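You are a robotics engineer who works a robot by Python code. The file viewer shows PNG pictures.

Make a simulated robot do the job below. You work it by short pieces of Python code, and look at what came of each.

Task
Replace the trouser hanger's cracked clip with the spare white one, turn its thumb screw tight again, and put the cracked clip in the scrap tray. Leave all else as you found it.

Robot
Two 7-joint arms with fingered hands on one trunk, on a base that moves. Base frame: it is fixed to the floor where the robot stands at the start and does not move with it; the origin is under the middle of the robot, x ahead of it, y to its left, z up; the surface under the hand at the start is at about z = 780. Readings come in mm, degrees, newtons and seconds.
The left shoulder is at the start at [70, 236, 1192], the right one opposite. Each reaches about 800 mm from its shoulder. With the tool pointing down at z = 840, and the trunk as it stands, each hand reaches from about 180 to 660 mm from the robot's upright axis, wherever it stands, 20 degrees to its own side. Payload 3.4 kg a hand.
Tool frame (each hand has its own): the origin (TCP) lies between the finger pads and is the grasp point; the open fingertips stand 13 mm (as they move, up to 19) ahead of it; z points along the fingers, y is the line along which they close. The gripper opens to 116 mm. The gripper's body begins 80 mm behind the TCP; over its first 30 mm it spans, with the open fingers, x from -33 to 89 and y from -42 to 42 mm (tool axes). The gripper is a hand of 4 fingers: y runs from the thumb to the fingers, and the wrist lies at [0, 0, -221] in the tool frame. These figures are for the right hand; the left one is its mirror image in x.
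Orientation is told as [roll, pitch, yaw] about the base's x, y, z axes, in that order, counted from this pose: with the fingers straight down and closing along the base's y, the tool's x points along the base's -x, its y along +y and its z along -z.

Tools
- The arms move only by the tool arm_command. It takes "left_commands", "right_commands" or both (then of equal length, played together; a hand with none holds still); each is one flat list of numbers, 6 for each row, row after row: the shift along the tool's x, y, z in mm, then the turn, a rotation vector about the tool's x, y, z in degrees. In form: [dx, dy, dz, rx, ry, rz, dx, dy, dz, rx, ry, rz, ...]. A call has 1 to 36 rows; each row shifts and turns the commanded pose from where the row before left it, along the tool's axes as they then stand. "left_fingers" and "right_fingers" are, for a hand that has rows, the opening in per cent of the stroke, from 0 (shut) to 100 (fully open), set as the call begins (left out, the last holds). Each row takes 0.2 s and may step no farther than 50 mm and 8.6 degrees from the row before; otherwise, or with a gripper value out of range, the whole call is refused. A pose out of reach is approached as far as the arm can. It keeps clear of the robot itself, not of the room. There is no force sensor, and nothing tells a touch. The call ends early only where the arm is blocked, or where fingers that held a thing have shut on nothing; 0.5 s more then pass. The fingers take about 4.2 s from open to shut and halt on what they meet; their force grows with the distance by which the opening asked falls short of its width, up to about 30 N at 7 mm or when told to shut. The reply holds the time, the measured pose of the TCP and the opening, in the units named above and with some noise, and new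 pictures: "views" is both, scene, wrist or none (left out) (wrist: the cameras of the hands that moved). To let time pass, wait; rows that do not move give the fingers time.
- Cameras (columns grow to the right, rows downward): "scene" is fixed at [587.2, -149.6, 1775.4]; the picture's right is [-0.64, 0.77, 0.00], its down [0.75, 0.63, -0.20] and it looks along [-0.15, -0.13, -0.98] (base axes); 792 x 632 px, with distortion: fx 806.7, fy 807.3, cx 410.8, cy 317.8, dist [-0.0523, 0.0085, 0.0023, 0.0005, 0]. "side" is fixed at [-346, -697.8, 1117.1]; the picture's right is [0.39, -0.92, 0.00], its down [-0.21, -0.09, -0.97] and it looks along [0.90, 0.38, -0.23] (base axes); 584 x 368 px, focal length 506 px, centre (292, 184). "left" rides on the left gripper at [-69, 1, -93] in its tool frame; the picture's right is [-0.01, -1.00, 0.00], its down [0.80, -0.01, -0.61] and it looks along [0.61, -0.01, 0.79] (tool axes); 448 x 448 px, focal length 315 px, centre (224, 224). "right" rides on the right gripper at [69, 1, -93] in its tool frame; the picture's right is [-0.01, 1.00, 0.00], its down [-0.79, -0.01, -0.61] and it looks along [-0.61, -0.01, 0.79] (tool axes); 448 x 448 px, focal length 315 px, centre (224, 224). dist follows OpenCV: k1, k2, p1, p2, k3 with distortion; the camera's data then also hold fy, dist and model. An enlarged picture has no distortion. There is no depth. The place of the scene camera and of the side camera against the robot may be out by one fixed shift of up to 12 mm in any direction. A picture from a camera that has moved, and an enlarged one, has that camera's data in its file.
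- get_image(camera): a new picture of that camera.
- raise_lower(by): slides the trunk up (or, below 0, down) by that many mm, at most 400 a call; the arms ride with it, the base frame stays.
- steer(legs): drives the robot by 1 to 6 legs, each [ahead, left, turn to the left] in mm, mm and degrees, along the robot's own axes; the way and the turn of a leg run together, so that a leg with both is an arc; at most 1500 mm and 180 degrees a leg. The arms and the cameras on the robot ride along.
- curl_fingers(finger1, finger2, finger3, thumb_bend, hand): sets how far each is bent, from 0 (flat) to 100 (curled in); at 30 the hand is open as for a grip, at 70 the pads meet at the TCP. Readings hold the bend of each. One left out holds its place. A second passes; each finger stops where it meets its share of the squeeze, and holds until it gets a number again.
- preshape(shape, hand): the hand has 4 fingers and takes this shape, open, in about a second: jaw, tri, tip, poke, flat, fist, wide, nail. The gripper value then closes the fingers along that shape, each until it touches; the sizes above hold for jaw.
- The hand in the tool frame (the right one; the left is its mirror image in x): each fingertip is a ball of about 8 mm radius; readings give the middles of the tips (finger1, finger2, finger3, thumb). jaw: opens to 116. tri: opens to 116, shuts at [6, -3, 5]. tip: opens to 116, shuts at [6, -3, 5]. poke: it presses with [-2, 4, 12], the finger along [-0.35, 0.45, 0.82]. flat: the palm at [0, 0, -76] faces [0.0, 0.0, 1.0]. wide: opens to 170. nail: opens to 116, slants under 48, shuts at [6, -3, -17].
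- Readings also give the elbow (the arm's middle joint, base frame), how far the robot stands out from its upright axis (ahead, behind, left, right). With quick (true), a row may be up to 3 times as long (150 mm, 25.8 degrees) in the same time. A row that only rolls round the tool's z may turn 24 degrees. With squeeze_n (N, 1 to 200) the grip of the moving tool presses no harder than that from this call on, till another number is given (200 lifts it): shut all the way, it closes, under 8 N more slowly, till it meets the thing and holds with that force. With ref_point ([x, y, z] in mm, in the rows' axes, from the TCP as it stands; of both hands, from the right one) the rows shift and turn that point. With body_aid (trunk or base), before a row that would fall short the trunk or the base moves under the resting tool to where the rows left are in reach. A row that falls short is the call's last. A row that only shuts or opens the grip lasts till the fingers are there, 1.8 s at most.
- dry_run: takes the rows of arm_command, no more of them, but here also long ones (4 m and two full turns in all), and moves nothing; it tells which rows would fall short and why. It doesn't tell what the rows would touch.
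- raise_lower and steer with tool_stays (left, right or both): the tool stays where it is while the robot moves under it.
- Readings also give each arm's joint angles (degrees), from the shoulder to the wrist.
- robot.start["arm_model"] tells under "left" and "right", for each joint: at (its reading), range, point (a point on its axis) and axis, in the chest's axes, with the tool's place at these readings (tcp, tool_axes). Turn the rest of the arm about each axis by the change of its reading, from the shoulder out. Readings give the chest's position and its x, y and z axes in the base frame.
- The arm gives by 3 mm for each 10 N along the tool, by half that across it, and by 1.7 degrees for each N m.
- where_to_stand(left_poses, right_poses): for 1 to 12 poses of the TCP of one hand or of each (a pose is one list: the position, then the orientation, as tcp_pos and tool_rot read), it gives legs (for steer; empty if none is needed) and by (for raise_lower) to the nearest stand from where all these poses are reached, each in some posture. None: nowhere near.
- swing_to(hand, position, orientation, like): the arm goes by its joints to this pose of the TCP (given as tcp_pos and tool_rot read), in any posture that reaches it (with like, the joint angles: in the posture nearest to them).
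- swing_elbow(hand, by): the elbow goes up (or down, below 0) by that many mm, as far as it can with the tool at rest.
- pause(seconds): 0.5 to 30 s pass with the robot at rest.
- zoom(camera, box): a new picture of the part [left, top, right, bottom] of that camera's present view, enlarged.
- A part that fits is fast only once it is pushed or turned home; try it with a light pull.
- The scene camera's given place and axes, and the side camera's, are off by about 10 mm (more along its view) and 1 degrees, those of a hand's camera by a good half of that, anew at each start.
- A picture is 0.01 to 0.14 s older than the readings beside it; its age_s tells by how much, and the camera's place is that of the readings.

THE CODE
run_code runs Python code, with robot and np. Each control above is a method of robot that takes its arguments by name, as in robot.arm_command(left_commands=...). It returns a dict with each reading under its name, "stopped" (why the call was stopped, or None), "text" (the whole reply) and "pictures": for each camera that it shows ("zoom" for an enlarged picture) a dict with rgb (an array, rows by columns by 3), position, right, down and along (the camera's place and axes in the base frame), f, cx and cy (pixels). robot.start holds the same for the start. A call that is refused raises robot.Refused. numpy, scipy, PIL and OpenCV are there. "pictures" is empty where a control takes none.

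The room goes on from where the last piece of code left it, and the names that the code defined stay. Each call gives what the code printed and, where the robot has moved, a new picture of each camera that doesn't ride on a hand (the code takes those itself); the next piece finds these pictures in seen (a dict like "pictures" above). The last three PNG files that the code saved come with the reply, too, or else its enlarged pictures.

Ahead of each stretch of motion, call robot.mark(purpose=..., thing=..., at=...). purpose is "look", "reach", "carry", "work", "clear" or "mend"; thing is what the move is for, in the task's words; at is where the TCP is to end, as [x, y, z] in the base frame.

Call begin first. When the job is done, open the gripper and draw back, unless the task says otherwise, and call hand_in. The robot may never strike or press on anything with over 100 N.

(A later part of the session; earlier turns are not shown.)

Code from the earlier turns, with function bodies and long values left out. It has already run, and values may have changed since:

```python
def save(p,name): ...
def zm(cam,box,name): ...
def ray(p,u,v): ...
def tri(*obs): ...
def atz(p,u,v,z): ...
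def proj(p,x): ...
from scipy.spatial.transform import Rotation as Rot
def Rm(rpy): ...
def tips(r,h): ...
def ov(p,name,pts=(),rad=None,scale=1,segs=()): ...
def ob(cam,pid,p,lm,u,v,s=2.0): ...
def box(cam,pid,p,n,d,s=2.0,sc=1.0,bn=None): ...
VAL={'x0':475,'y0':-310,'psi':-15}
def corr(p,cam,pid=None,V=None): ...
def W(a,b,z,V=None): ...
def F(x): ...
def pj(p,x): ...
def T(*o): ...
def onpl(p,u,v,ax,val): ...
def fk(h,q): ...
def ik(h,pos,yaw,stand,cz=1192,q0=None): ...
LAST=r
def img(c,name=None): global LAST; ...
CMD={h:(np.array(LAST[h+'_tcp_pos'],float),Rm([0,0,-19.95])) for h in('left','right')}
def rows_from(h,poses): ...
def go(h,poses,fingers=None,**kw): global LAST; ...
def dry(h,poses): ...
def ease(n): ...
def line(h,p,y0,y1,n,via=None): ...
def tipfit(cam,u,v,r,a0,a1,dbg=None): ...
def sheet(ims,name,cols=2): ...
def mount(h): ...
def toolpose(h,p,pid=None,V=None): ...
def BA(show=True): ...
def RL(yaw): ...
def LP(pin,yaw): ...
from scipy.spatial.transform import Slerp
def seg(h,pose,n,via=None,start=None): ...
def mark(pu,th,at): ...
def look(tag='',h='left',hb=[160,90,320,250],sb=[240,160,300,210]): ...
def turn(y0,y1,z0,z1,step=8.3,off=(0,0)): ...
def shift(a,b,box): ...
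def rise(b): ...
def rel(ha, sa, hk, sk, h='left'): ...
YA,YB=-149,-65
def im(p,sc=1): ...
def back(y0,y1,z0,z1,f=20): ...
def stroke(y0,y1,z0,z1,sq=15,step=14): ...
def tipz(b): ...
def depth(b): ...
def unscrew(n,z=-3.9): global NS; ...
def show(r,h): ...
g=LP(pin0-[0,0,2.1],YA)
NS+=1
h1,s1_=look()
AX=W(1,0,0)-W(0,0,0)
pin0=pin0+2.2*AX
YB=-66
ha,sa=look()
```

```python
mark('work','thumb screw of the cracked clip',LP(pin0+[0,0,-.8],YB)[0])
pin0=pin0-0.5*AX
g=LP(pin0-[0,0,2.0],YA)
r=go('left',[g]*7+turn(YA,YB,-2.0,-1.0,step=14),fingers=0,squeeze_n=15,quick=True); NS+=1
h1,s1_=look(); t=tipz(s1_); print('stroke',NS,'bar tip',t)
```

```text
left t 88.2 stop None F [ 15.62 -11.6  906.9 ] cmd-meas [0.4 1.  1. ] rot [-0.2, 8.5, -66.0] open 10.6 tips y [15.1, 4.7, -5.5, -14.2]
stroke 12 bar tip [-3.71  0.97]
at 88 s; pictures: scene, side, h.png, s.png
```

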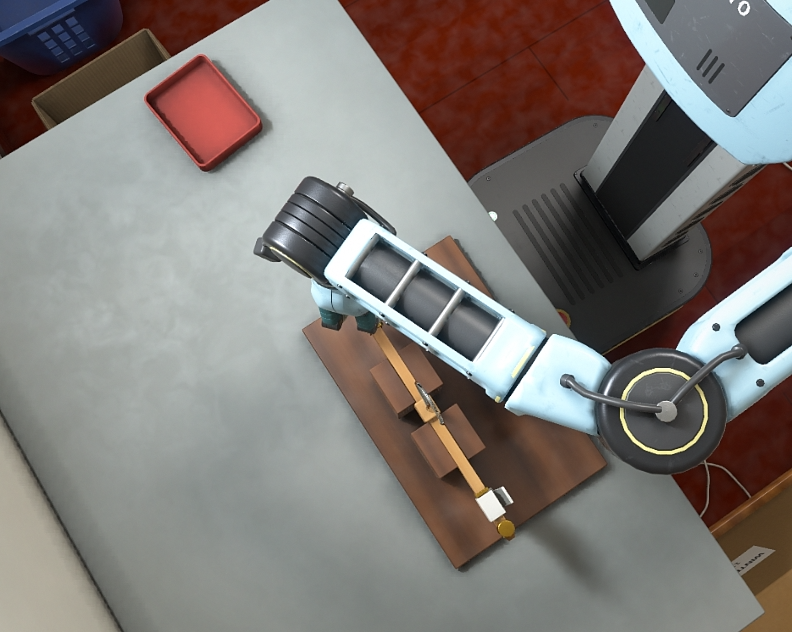

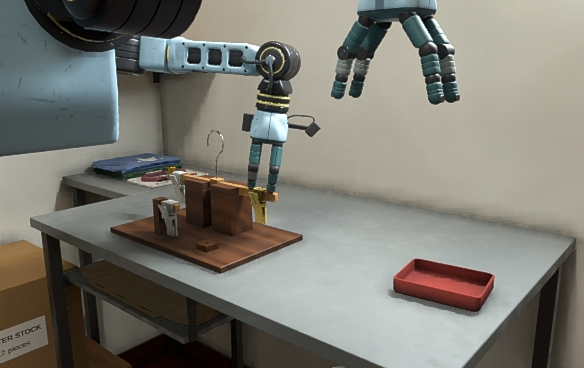

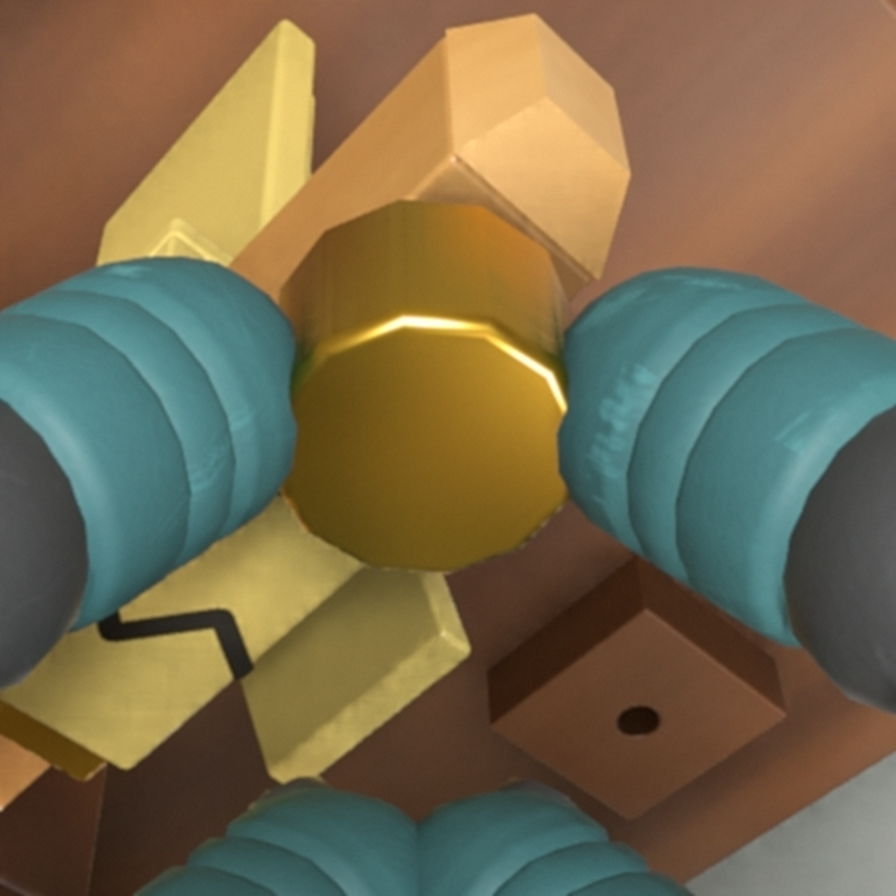

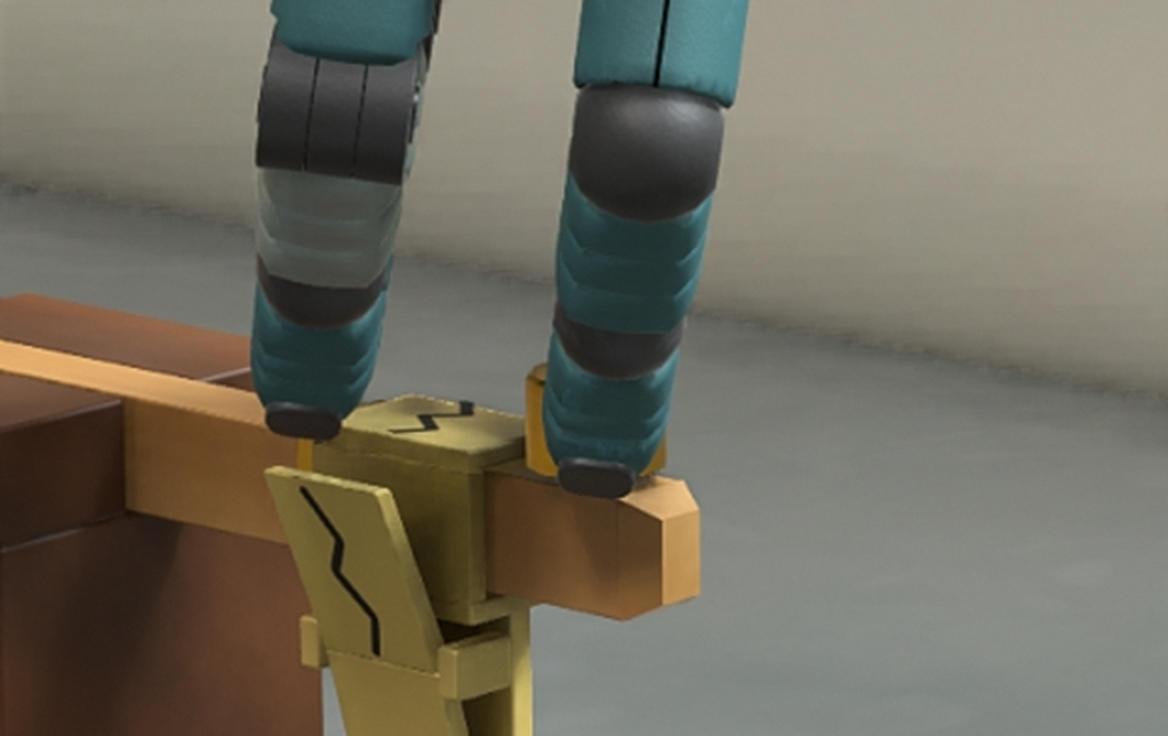

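```python
def unscrew(n,z=-3.9,lift=1.2):
    global NS
    HS=[];SS=[]
    for i in range(n):
        mark('work','thumb screw of the cracked clip',LP(pin0+[0,0,z],YA)[0])
        r=back(YB,YA,z+lift,z)
        a,b=look(); HS.append(im(a));SS.append(im(b)); rise(b); d=depth(b); t0=tipz(b); print('depth',d)
        if r['stopped'] or not 1.9<d[0]<5.5 or abs(d[1])>3: break
        mark('work','thumb screw of the cracked clip',LP(pin0+[0,0,z+lift],YB)[0])
        r=stroke(YA,YB,z,z+lift); NS+=1
        a,b=look(); HS.append(im(a));SS.append(im(b)); t=tipz(b); print('stroke',NS,'bar tip',t)
        if r['stopped'] or t[1]-t0[1]<.4: break
    sheet(HS,'h.png'); sheet(SS,'s.png')
unscrew(3,z=-2.0)
```

```text
left t 90.7 stop None F [ 15.66  13.49 905.2 ] cmd-meas [-0.6  1.   1.7] rot [-0.2, 8.1, -149.1] open 24.3 tips y [20.5, 19.1, -19.1, -19.1]
knob [-3.85  2.39] bar tip [-3.82  0.59] rise 1.8
depth (np.float64(3.31), np.float64(2.6100000000000003))
left t 94.1 stop None F [ 17.6  -12.62 906.8 ] cmd-meas [ 0.8 -1.2  1.3] rot [-0.2, 8.3, -65.9] open 10.9 tips y [13.0, 5.5, -4.7, -15.5]
stroke 13 bar tip [-4.35  1.78]
left t 96.5 stop None F [ 14.46  11.97 906.2 ] cmd-meas [1.2 1.7 0.7] rot [-0.3, 8.1, -149.5] open 25.4 tips y [20.5, 20.3, -19.1, -20.2]
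knob [-4.27  2.3 ] bar tip [-4.39  0.3 ] rise 2.0
depth (np.float64(2.4), np.float64(2.4999999999999996))
left t 100.5 stop None F [ 18.25 -13.24 906.9 ] cmd-meas [ 1.2 -2.   1.2] rot [-0.3, 8.4, -66.2] open 10.7 tips y [12.9, 5.1, -4.7, -14.6]
stroke 14 bar tip [-4.08  0.14]
at 101 s; pictures: scene, side, h.png, s.png
```

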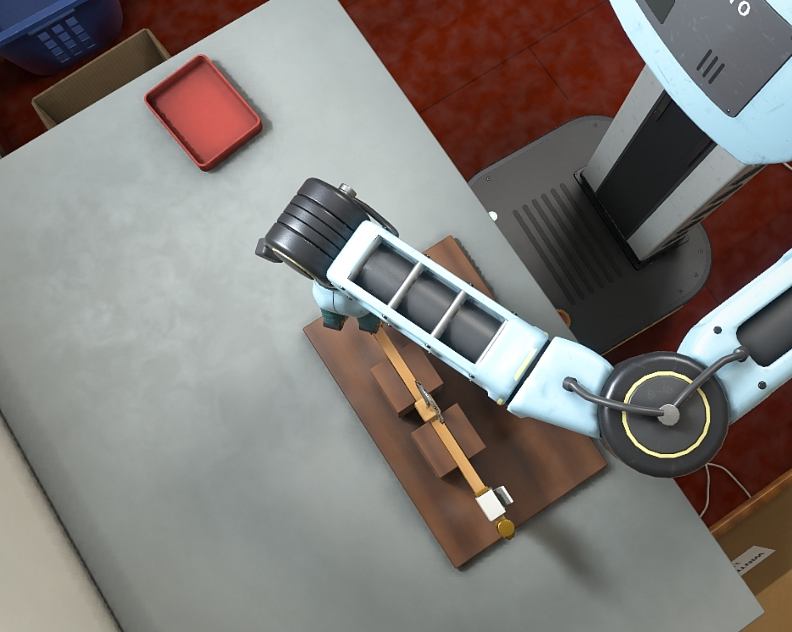

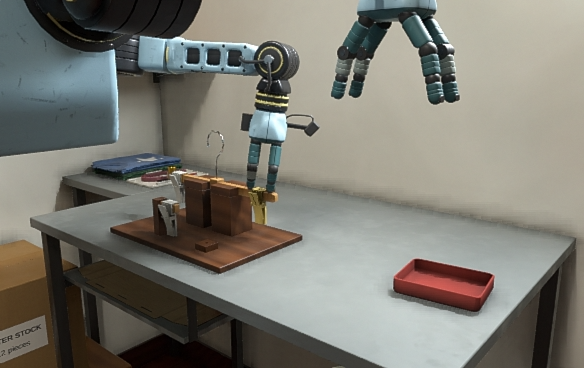

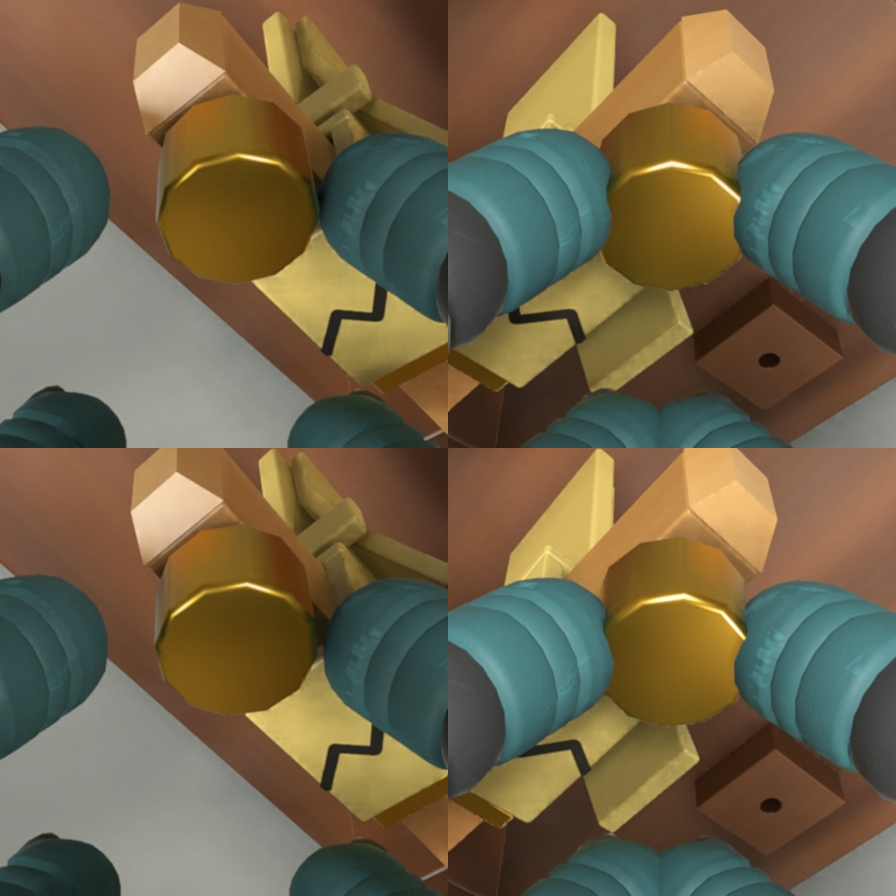

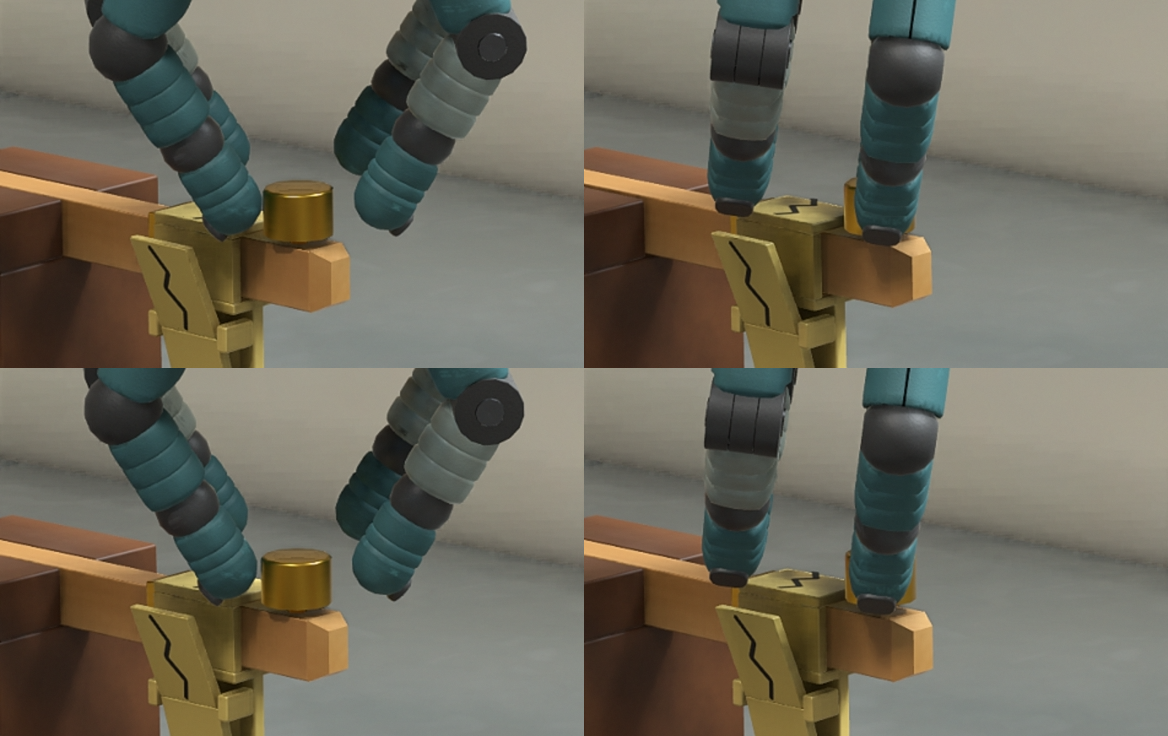

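```python
hb,sb=look()
g=LP(pin0+[0,0,2.2],YB)
mark('work','thumb screw of the cracked clip',g[0])
r=go('left',seg('left',g,2))
ha,sa=look(); print(tipz(sa)); sheet([im(hb),im(ha)],'hh.png')
```

```text
left t 101.5 stop None F [ 16.95 -13.05 912.  ] cmd-meas [ 1.4 -0.7 -0.9] rot [-0.3, 8.1, -66.3] open 10.7 tips y [12.9, 5.1, -4.7, -14.6]
[-4.01  0.17]
at 102 s; pictures: scene, side, h.png, s.png, hh.png
```

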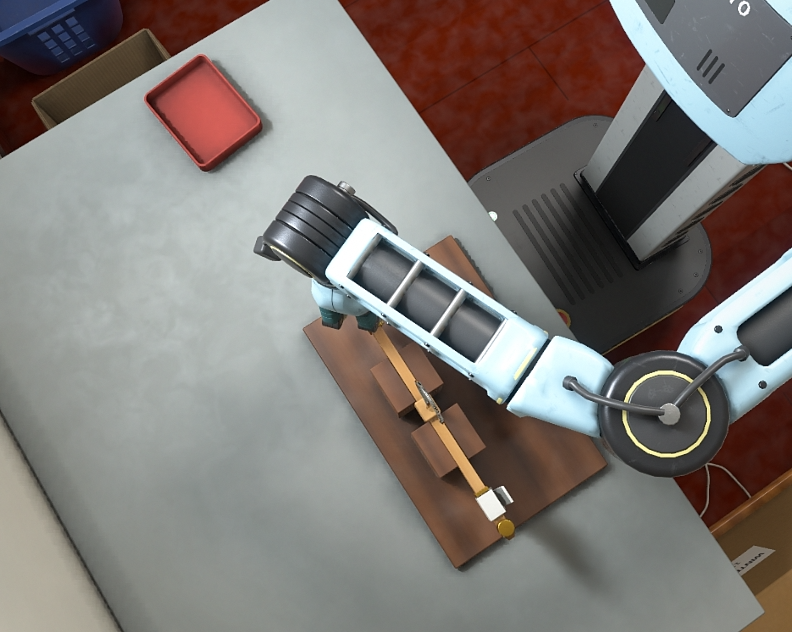

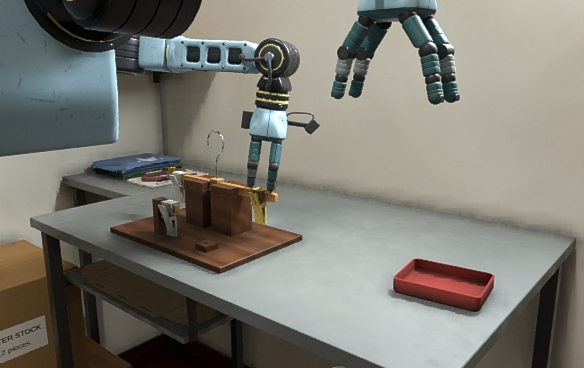

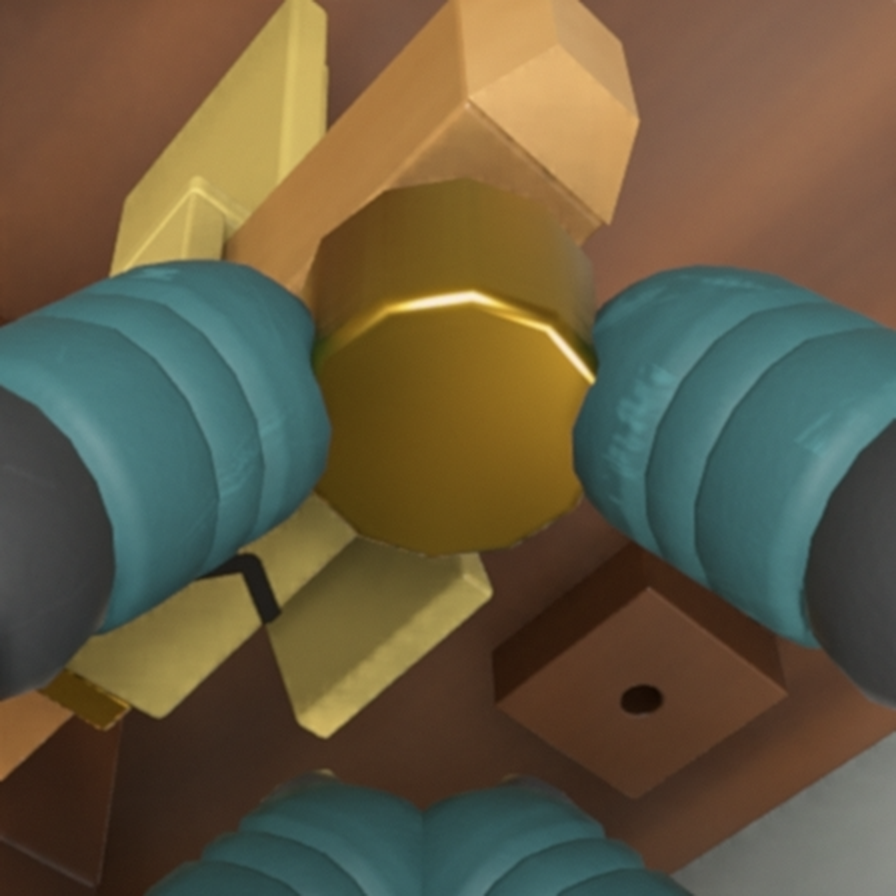

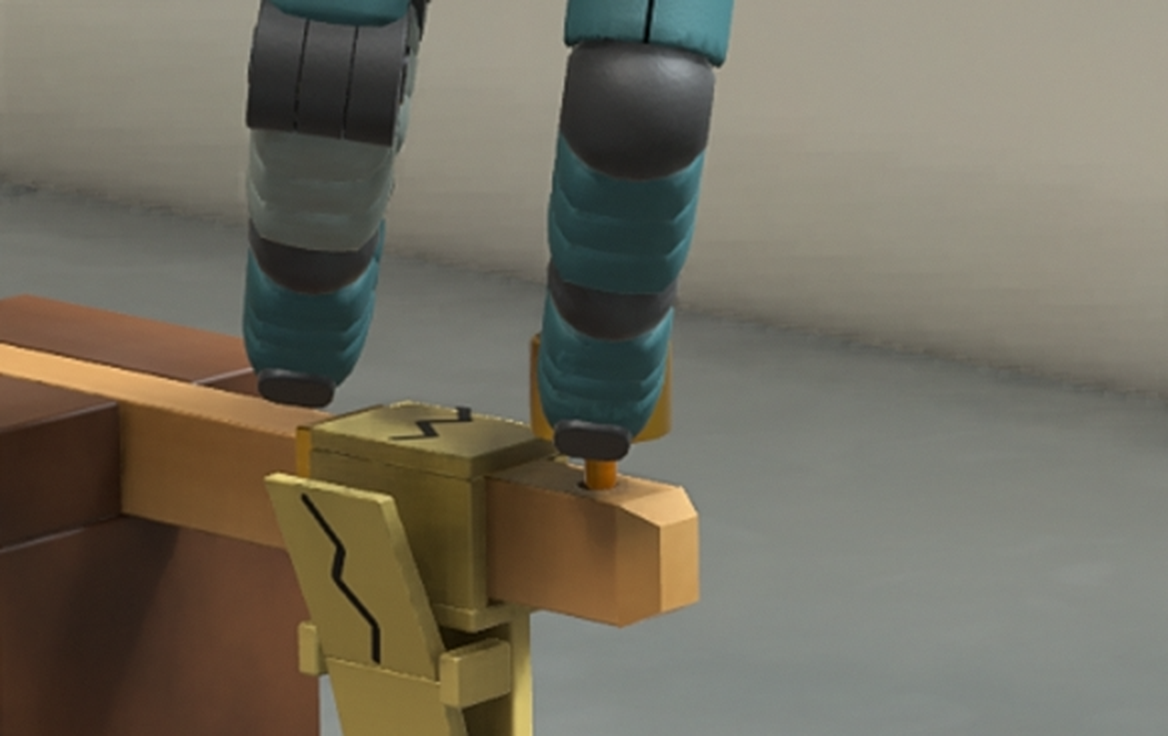

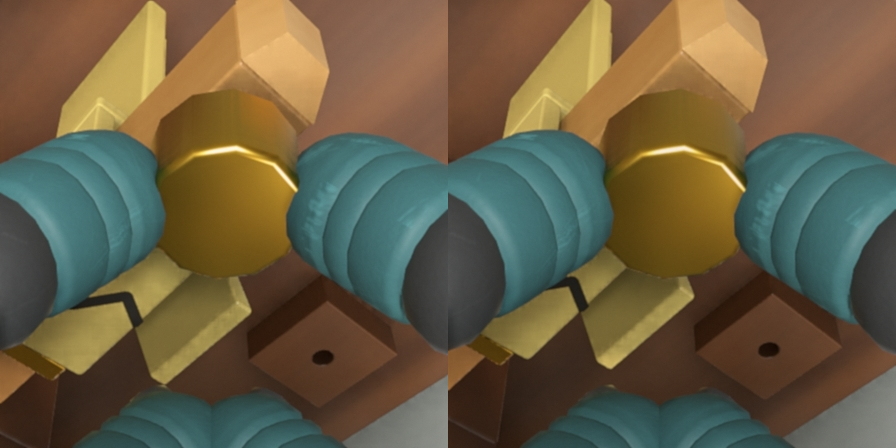

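```python
REF_h,REF_s=ha,sa; REF_cmd=CMD['left']; REF_full=img('left')
CMD['right']=(np.array(LAST['right_tcp_pos'],float),Rm([0,0,-19.95]))
print(LAST['right_tcp_pos'],LAST['right_tool_rot'],LAST['left_elbow'])
tg=W(-190,-10,990)
P=line('right',tg,-19.95,73,14)
dry('right',P)
P2=P+seg('right',(W(45,-6,890),Rm([0,0,73])),8,start=P[-1])
dry('right',P2)
```

```text
[259.9, -571.3, 1090.2] [0.0, 0.1, -19.9] [431.0, -17.2, 1149.4]
every row is in reach
right fingertips at the last pose, as now bent (base frame): [[344.0, -486.0, 985.0], [355.0, -450.0, 985.0], [481.0, -489.0, 985.0], [470.0, -525.0, 985.0]]
right hand would fall short: row 16, 17, 18, 19, 20, 21, 22 (row 16: joint 1, 2 at its end (1 is at the shoulder); short by 13.0 mm and 0.0 degrees; the last pose is in reach with the trunk moved by -250.0 mm; with body_aid the robot looks for a place from which the rows are in reach)
right fingertips at the last pose, as now bent (base frame): [[416.0, -263.0, 886.0], [428.0, -226.0, 886.0], [554.0, -265.0, 886.0], [543.0, -301.0, 885.0]]
at 102 s; pictures: scene, side
```

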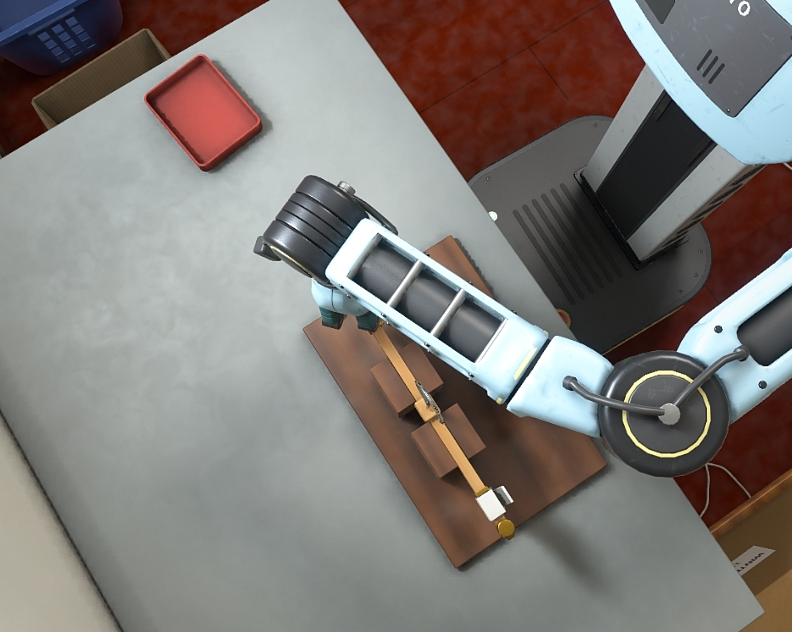

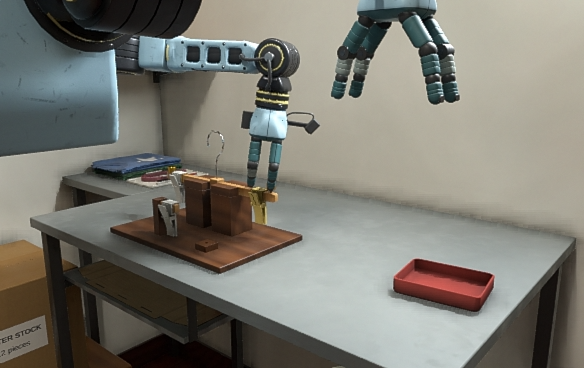

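```python
mark('reach','cracked clip',CMD['right'][0])
r=robot.preshape(shape='tri',hand='right'); show(r,'right')
r=robot.pause(seconds=2); LAST=r; show(r,'left')
ha,sa=look()
print('knob in hand px',shift(REF_h,ha,(350,260,570,360))*3.87, 'shank',shift(REF_s,sa,(520,330,690,450)))
```

```text
right t 102.4 stop None F [-313.38 -132.95 1090.2 ] cmd-meas [0. 0. 0.] rot [0.0, 0.1, -19.9] open 115.8 tips y [65.6, 65.9, -65.7, -66.2]
left t 104.4 stop None F [ 16.99 -13.27 911.9 ] cmd-meas [ 1.6 -0.8 -0.8] rot [-0.4, 8.4, -66.4] open 11.5 tips y [12.9, 5.1, -4.7, -14.6]
knob in hand px [ 0.0387 -0.0387] shank [-0.35 -0.1 ]
at 104 s; pictures: scene, side, h.png, s.png
```

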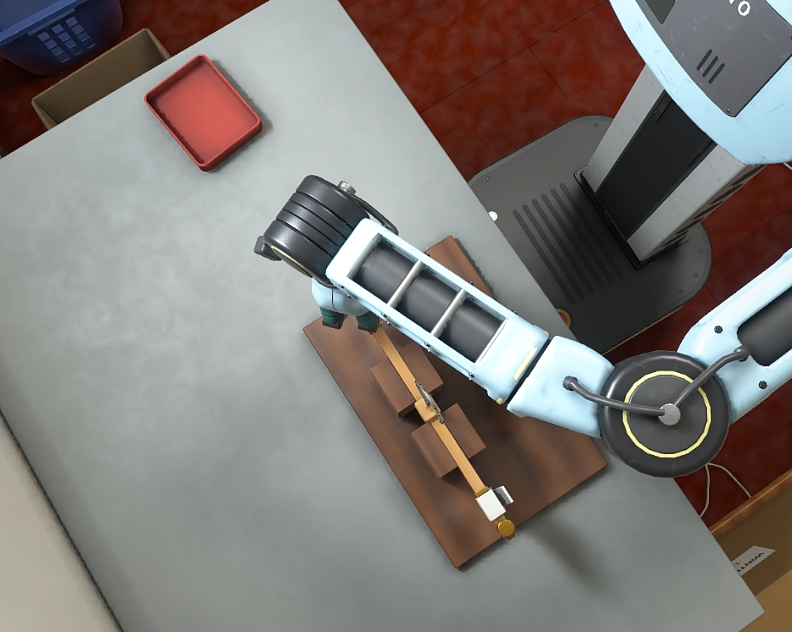

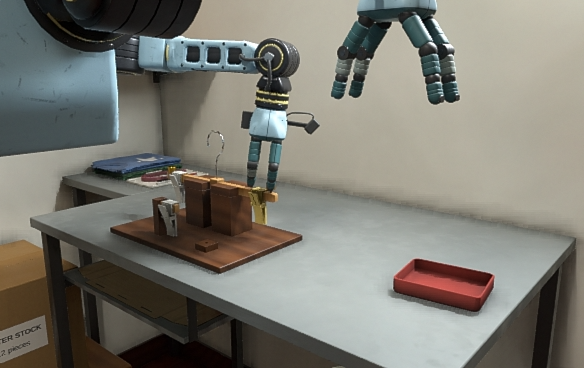

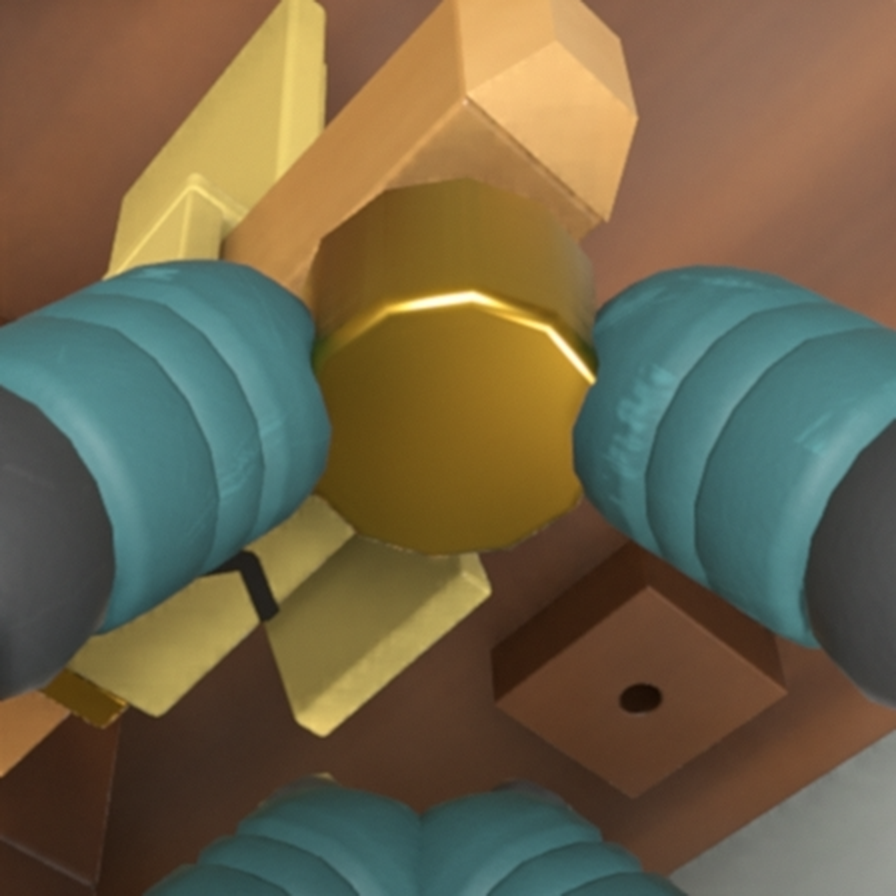

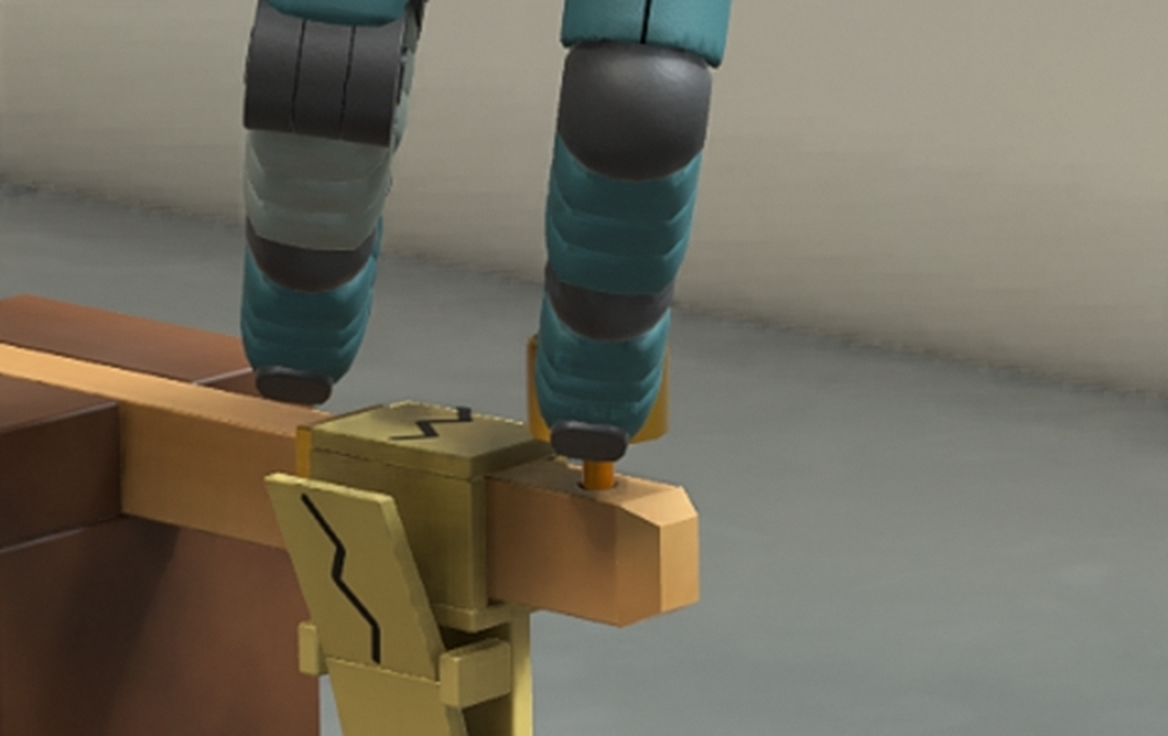

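```python
REF_h,REF_s=ha,sa; REF_full=img('left'); REF_read=LAST
g=LP(pin0+[0,0,20],YB)
mark('carry','thumb screw of the cracked clip',g[0])
r=go('left',seg('left',g,5))
ha,sa=look(); print(tipz(sa)); OUT_h,OUT_s=ha,sa
print('knob in hand px',shift(REF_h,ha,(350,260,570,360))*3.87)
```

```text
left t 106.0 stop None F [ 17.06 -11.31 928.9 ] cmd-meas [-0.3 -0.3  0. ] rot [-0.4, 8.4, -66.4] open 11.5 tips y [12.9, 5.1, -4.7, -14.6]
[-4.09  0.17]
knob in hand px [-0.0387  0.0387]
at 106 s; pictures: scene, side, h.png, s.png
```

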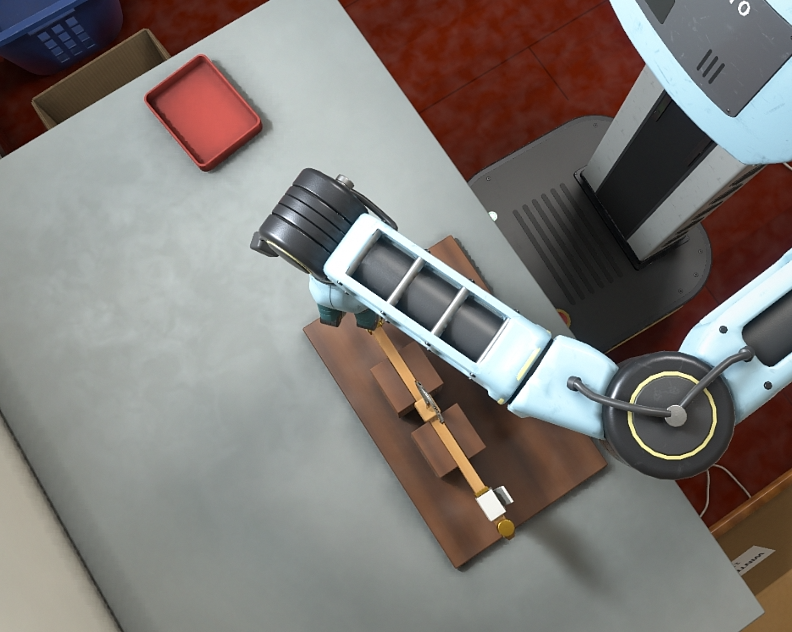

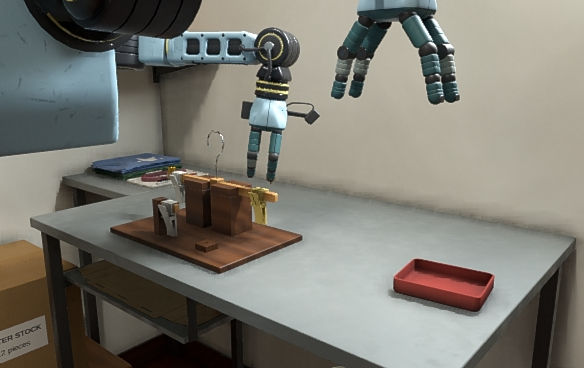

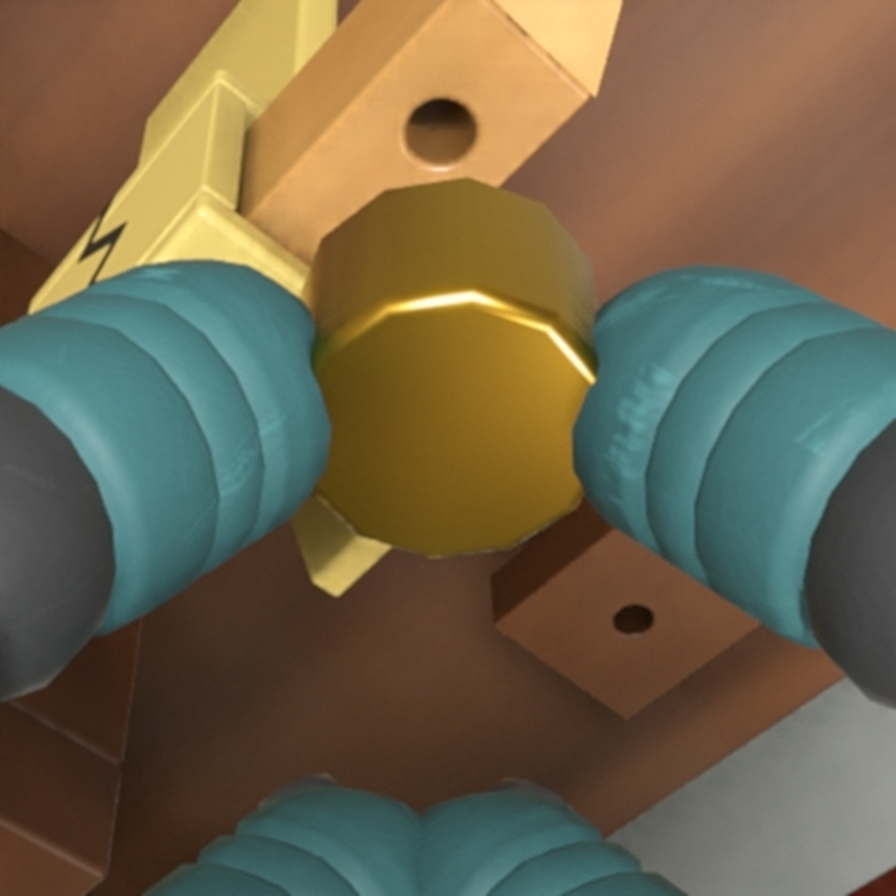

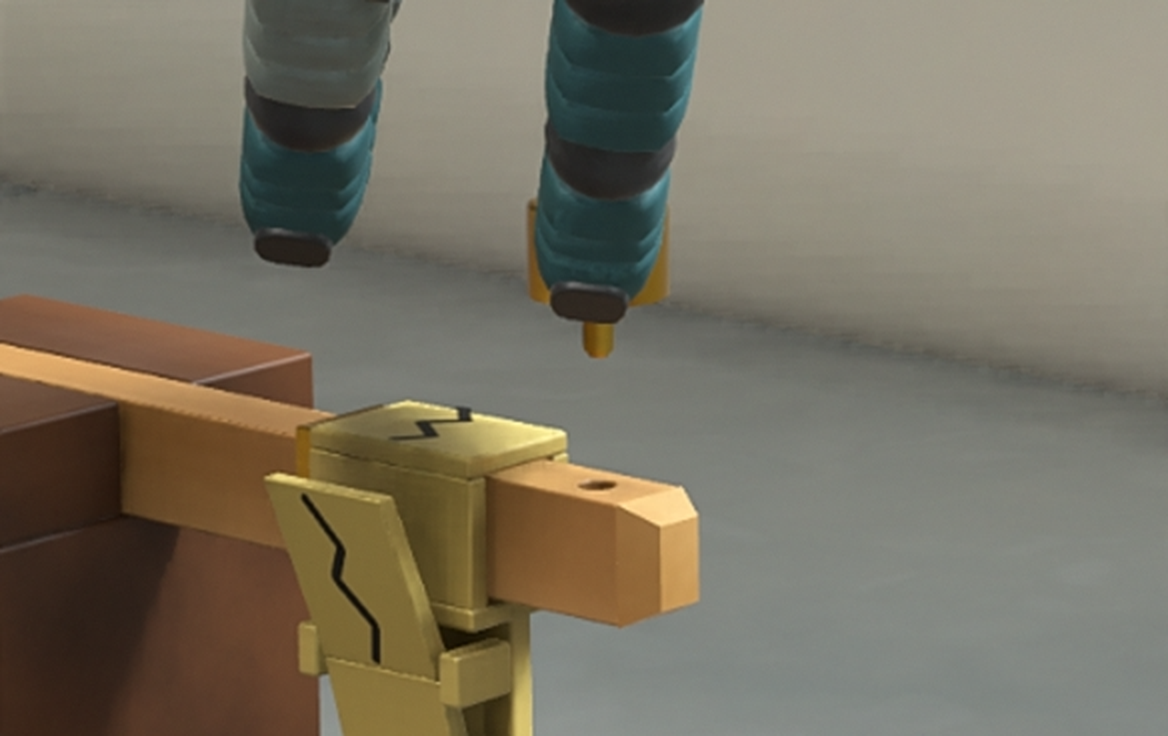

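```python
def bez(pts,R0_,R1_,n):
    from math import comb
    sl=Slerp([0,1],Rot.from_matrix([R0_,R1_])); m=len(pts)-1
    return [(sum(comb(m,i)*(1-t)**(m-i)*t**i*np.array(p,float) for i,p in enumerate(pts)),sl(min(t,1)).as_matrix()) for t in ease(n)]
p0,Rl=CMD['left']
P=bez([p0,W(15,-170,965),W(150,-135,960),W(400,-110,955)],Rl,Rl,18)
print([F(p[0]).round(0).tolist() for p in P]); print(np.abs(np.linalg.norm(np.array(rows_from('left',P)).reshape(-1,6)[:,:3],axis=1)).max())
dry('left',P)
```

```text
[[17.0, -25.0, 932.0], [19.0, -49.0, 938.0], [25.0, -70.0, 942.0], [33.0, -87.0, 946.0], [44.0, -100.0, 950.0], [57.0, -111.0, 952.0], [73.0, -120.0, 955.0], [92.0, -126.0, 956.0], [114.0, -130.0, 957.0], [138.0, -131.0, 958.0], [165.0, -132.0, 958.0], [194.0, -131.0, 958.0], [226.0, -128.0, 958.0], [260.0, -125.0, 958.0], [297.0, -121.0, 957.0], [337.0, -117.0, 956.0], [378.0, -112.0, 955.0], [400.0, -110.0, 955.0]]
41.96489629487961
every row is in reach
left fingertips at the last pose, as now bent (base frame): [[511.0, 93.0, 948.0], [488.0, 124.0, 954.0], [479.0, 120.0, 954.0], [485.0, 81.0, 949.0]]
at 106 s; pictures: scene, side
```

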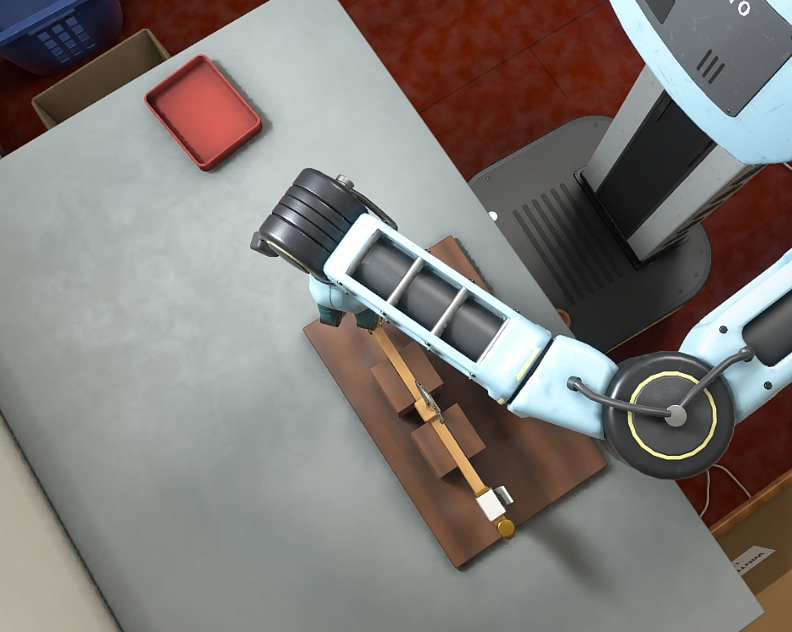

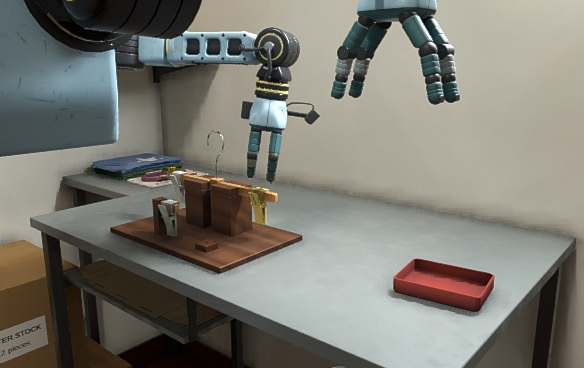

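```python
LPATH=P
mark('carry','thumb screw of the cracked clip',P[-1][0])
r=go('left',P)
a=zm('left',[160,90,320,250],'h.png'); print('knob in hand px',shift(REF_h,a,(350,260,570,360))*3.87)
y1=zm('scene',[320,260,420,360],'y1.png'); y2=zm('scene',[430,280,560,420],'y2.png'); y6=zm('scene',[450,460,550,560],'y6.png')
```

```text
left t 110.8 stop None F [ 400.73 -110.18  953.3 ] cmd-meas [-0.  -0.7  1.7] rot [-0.2, 8.1, -66.2] open 10.9 tips y [12.9, 5.1, -4.7, -14.6]
knob in hand px [2.5542 1.7802]
at 111 s; pictures: scene, side, y1.png, y2.png, y6.png
```

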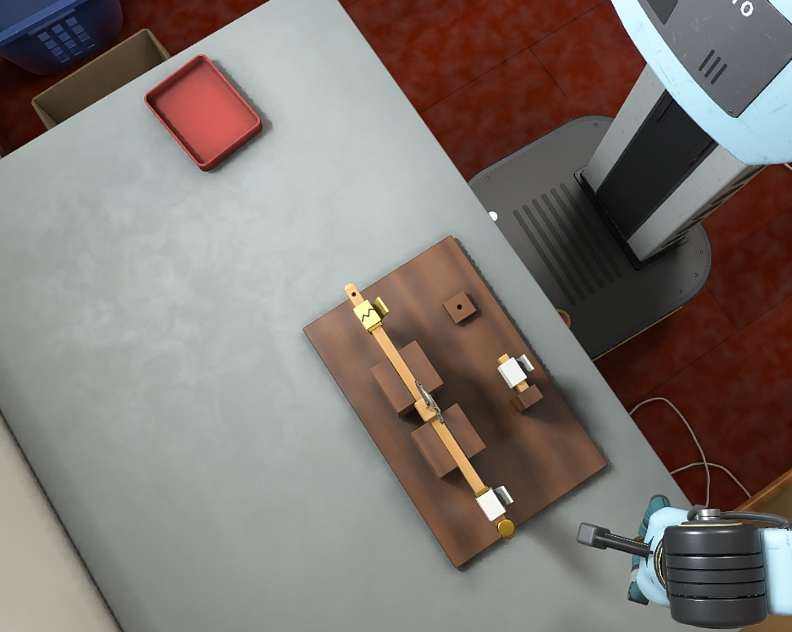

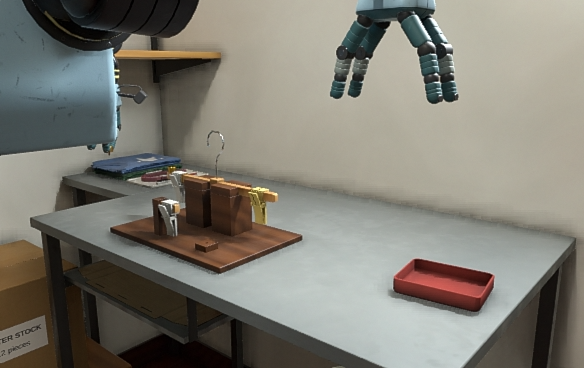

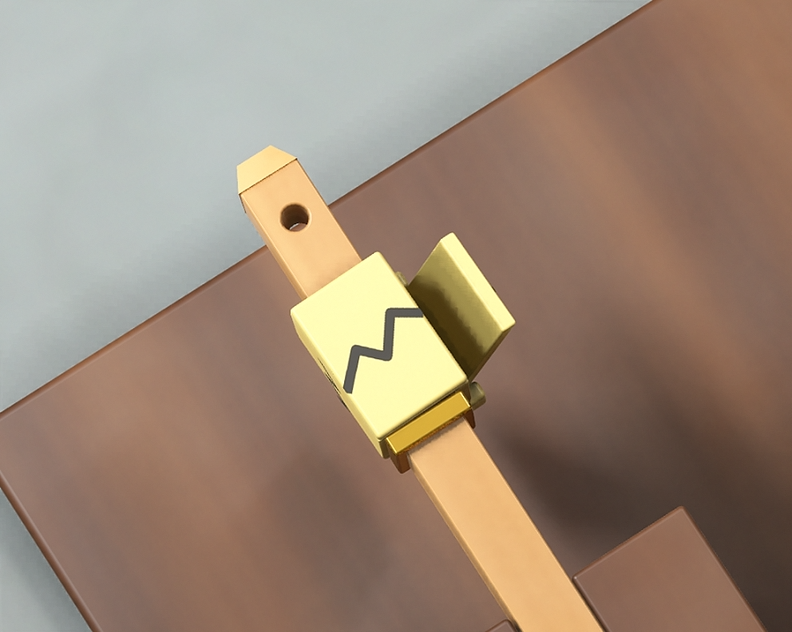

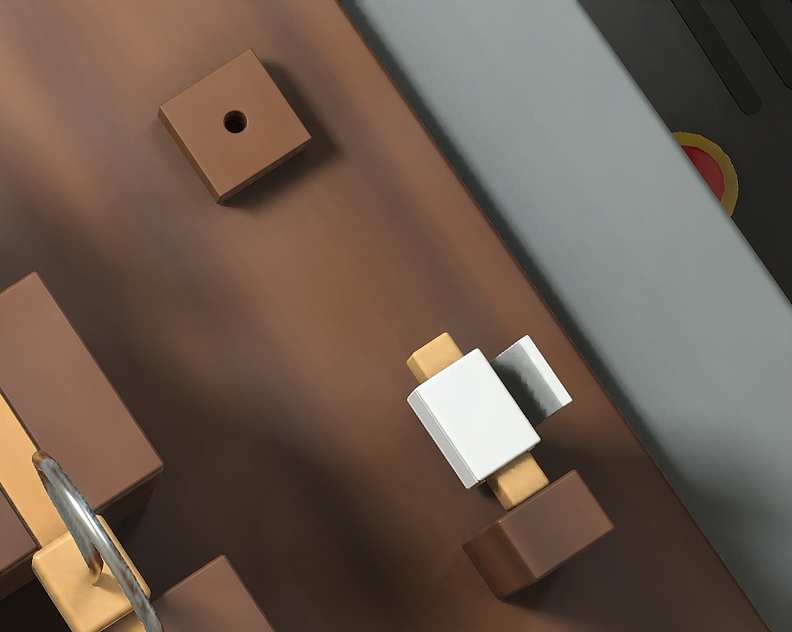

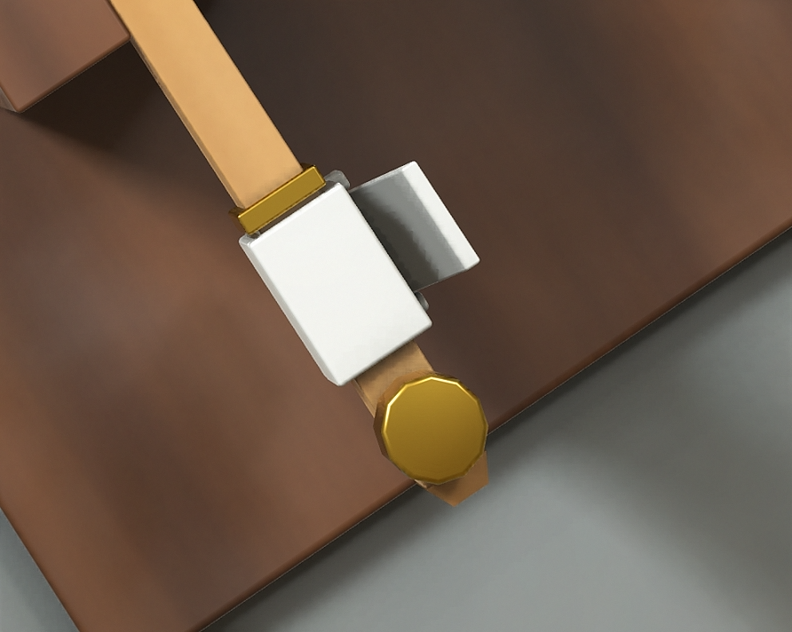

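```python
sheet([im(REF_h),im(a)],'hh.png'); WAIT_h=a
c1,c2,c6=[corr(p,'scene') for p in(y1,y2,y6)]
zc,zs=VAL['cz'],VAL['sz']
print('hole',F(atz(c1,295,218,zc-3)),'other screw',F(atz(c6,436,430,VAL['scz'])))
C=np.array([F(atz(c1,u,v,zc)) for u,v in[(378,251),(467,380),(380,440),(291,310)]]); print(C,C.mean(0))
print('lever',[F(atz(c1,u,v,zc-3.4)) for u,v in[(453,232),(516,323)]])
SP=np.array([F(atz(c2,u,v,zs)) for u,v in[(480,348),(540,438),(478,481),(414,390)]]); print(SP,SP.mean(0))
st=(18.5,-161.4,-19.9)
for q0 in([80,20,-90,80,-95,90,60],[100,20,-120,80,-70,70,60]):
    print(ik('right',W(10,-6,1010),73,st,q0=q0)); print(ik('right',W(190,-111,862),73,st,q0=q0))
```

```text
hole [  3.66  -1.45 888.5 ] other screw [3.0321e+02 7.0000e-02 9.0070e+02]
[[ 17.26 -10.32 891.5 ]
 [ 45.11 -10.9  891.5 ]
 [ 45.73   7.53 891.5 ]
 [ 17.78   8.13 891.5 ]] [ 31.47  -1.39 891.5 ]
lever [array([ 20.88, -23.45, 888.1 ]), array([ 40.63, -23.85, 888.1 ])]
[[ 157.62 -114.86  864.6 ]
 [ 184.31 -114.45  864.6 ]
 [ 184.66  -95.52  864.6 ]
 [ 157.29  -95.1   864.6 ]] [ 170.97   -104.9825  864.6   ]
(array([ 90.,   8., -84.,  77., -91.,  96.,  66.]), 0.0, array([ 342., -245.,    6.]))
(array([  70.,  -23.,  -90.,   59., -110.,   86.,   79.]), 5.2, array([ 293., -102.,  -83.]))
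(array([ 111.,    6., -110.,   77.,  -66.,   78.,   62.]), 0.0, array([ 328., -235.,   88.]))
(array([  70.,  -23.,  -90.,   59., -110.,   86.,   79.]), 5.2, array([ 293., -102.,  -83.]))
at 111 s; pictures: hh.png
```

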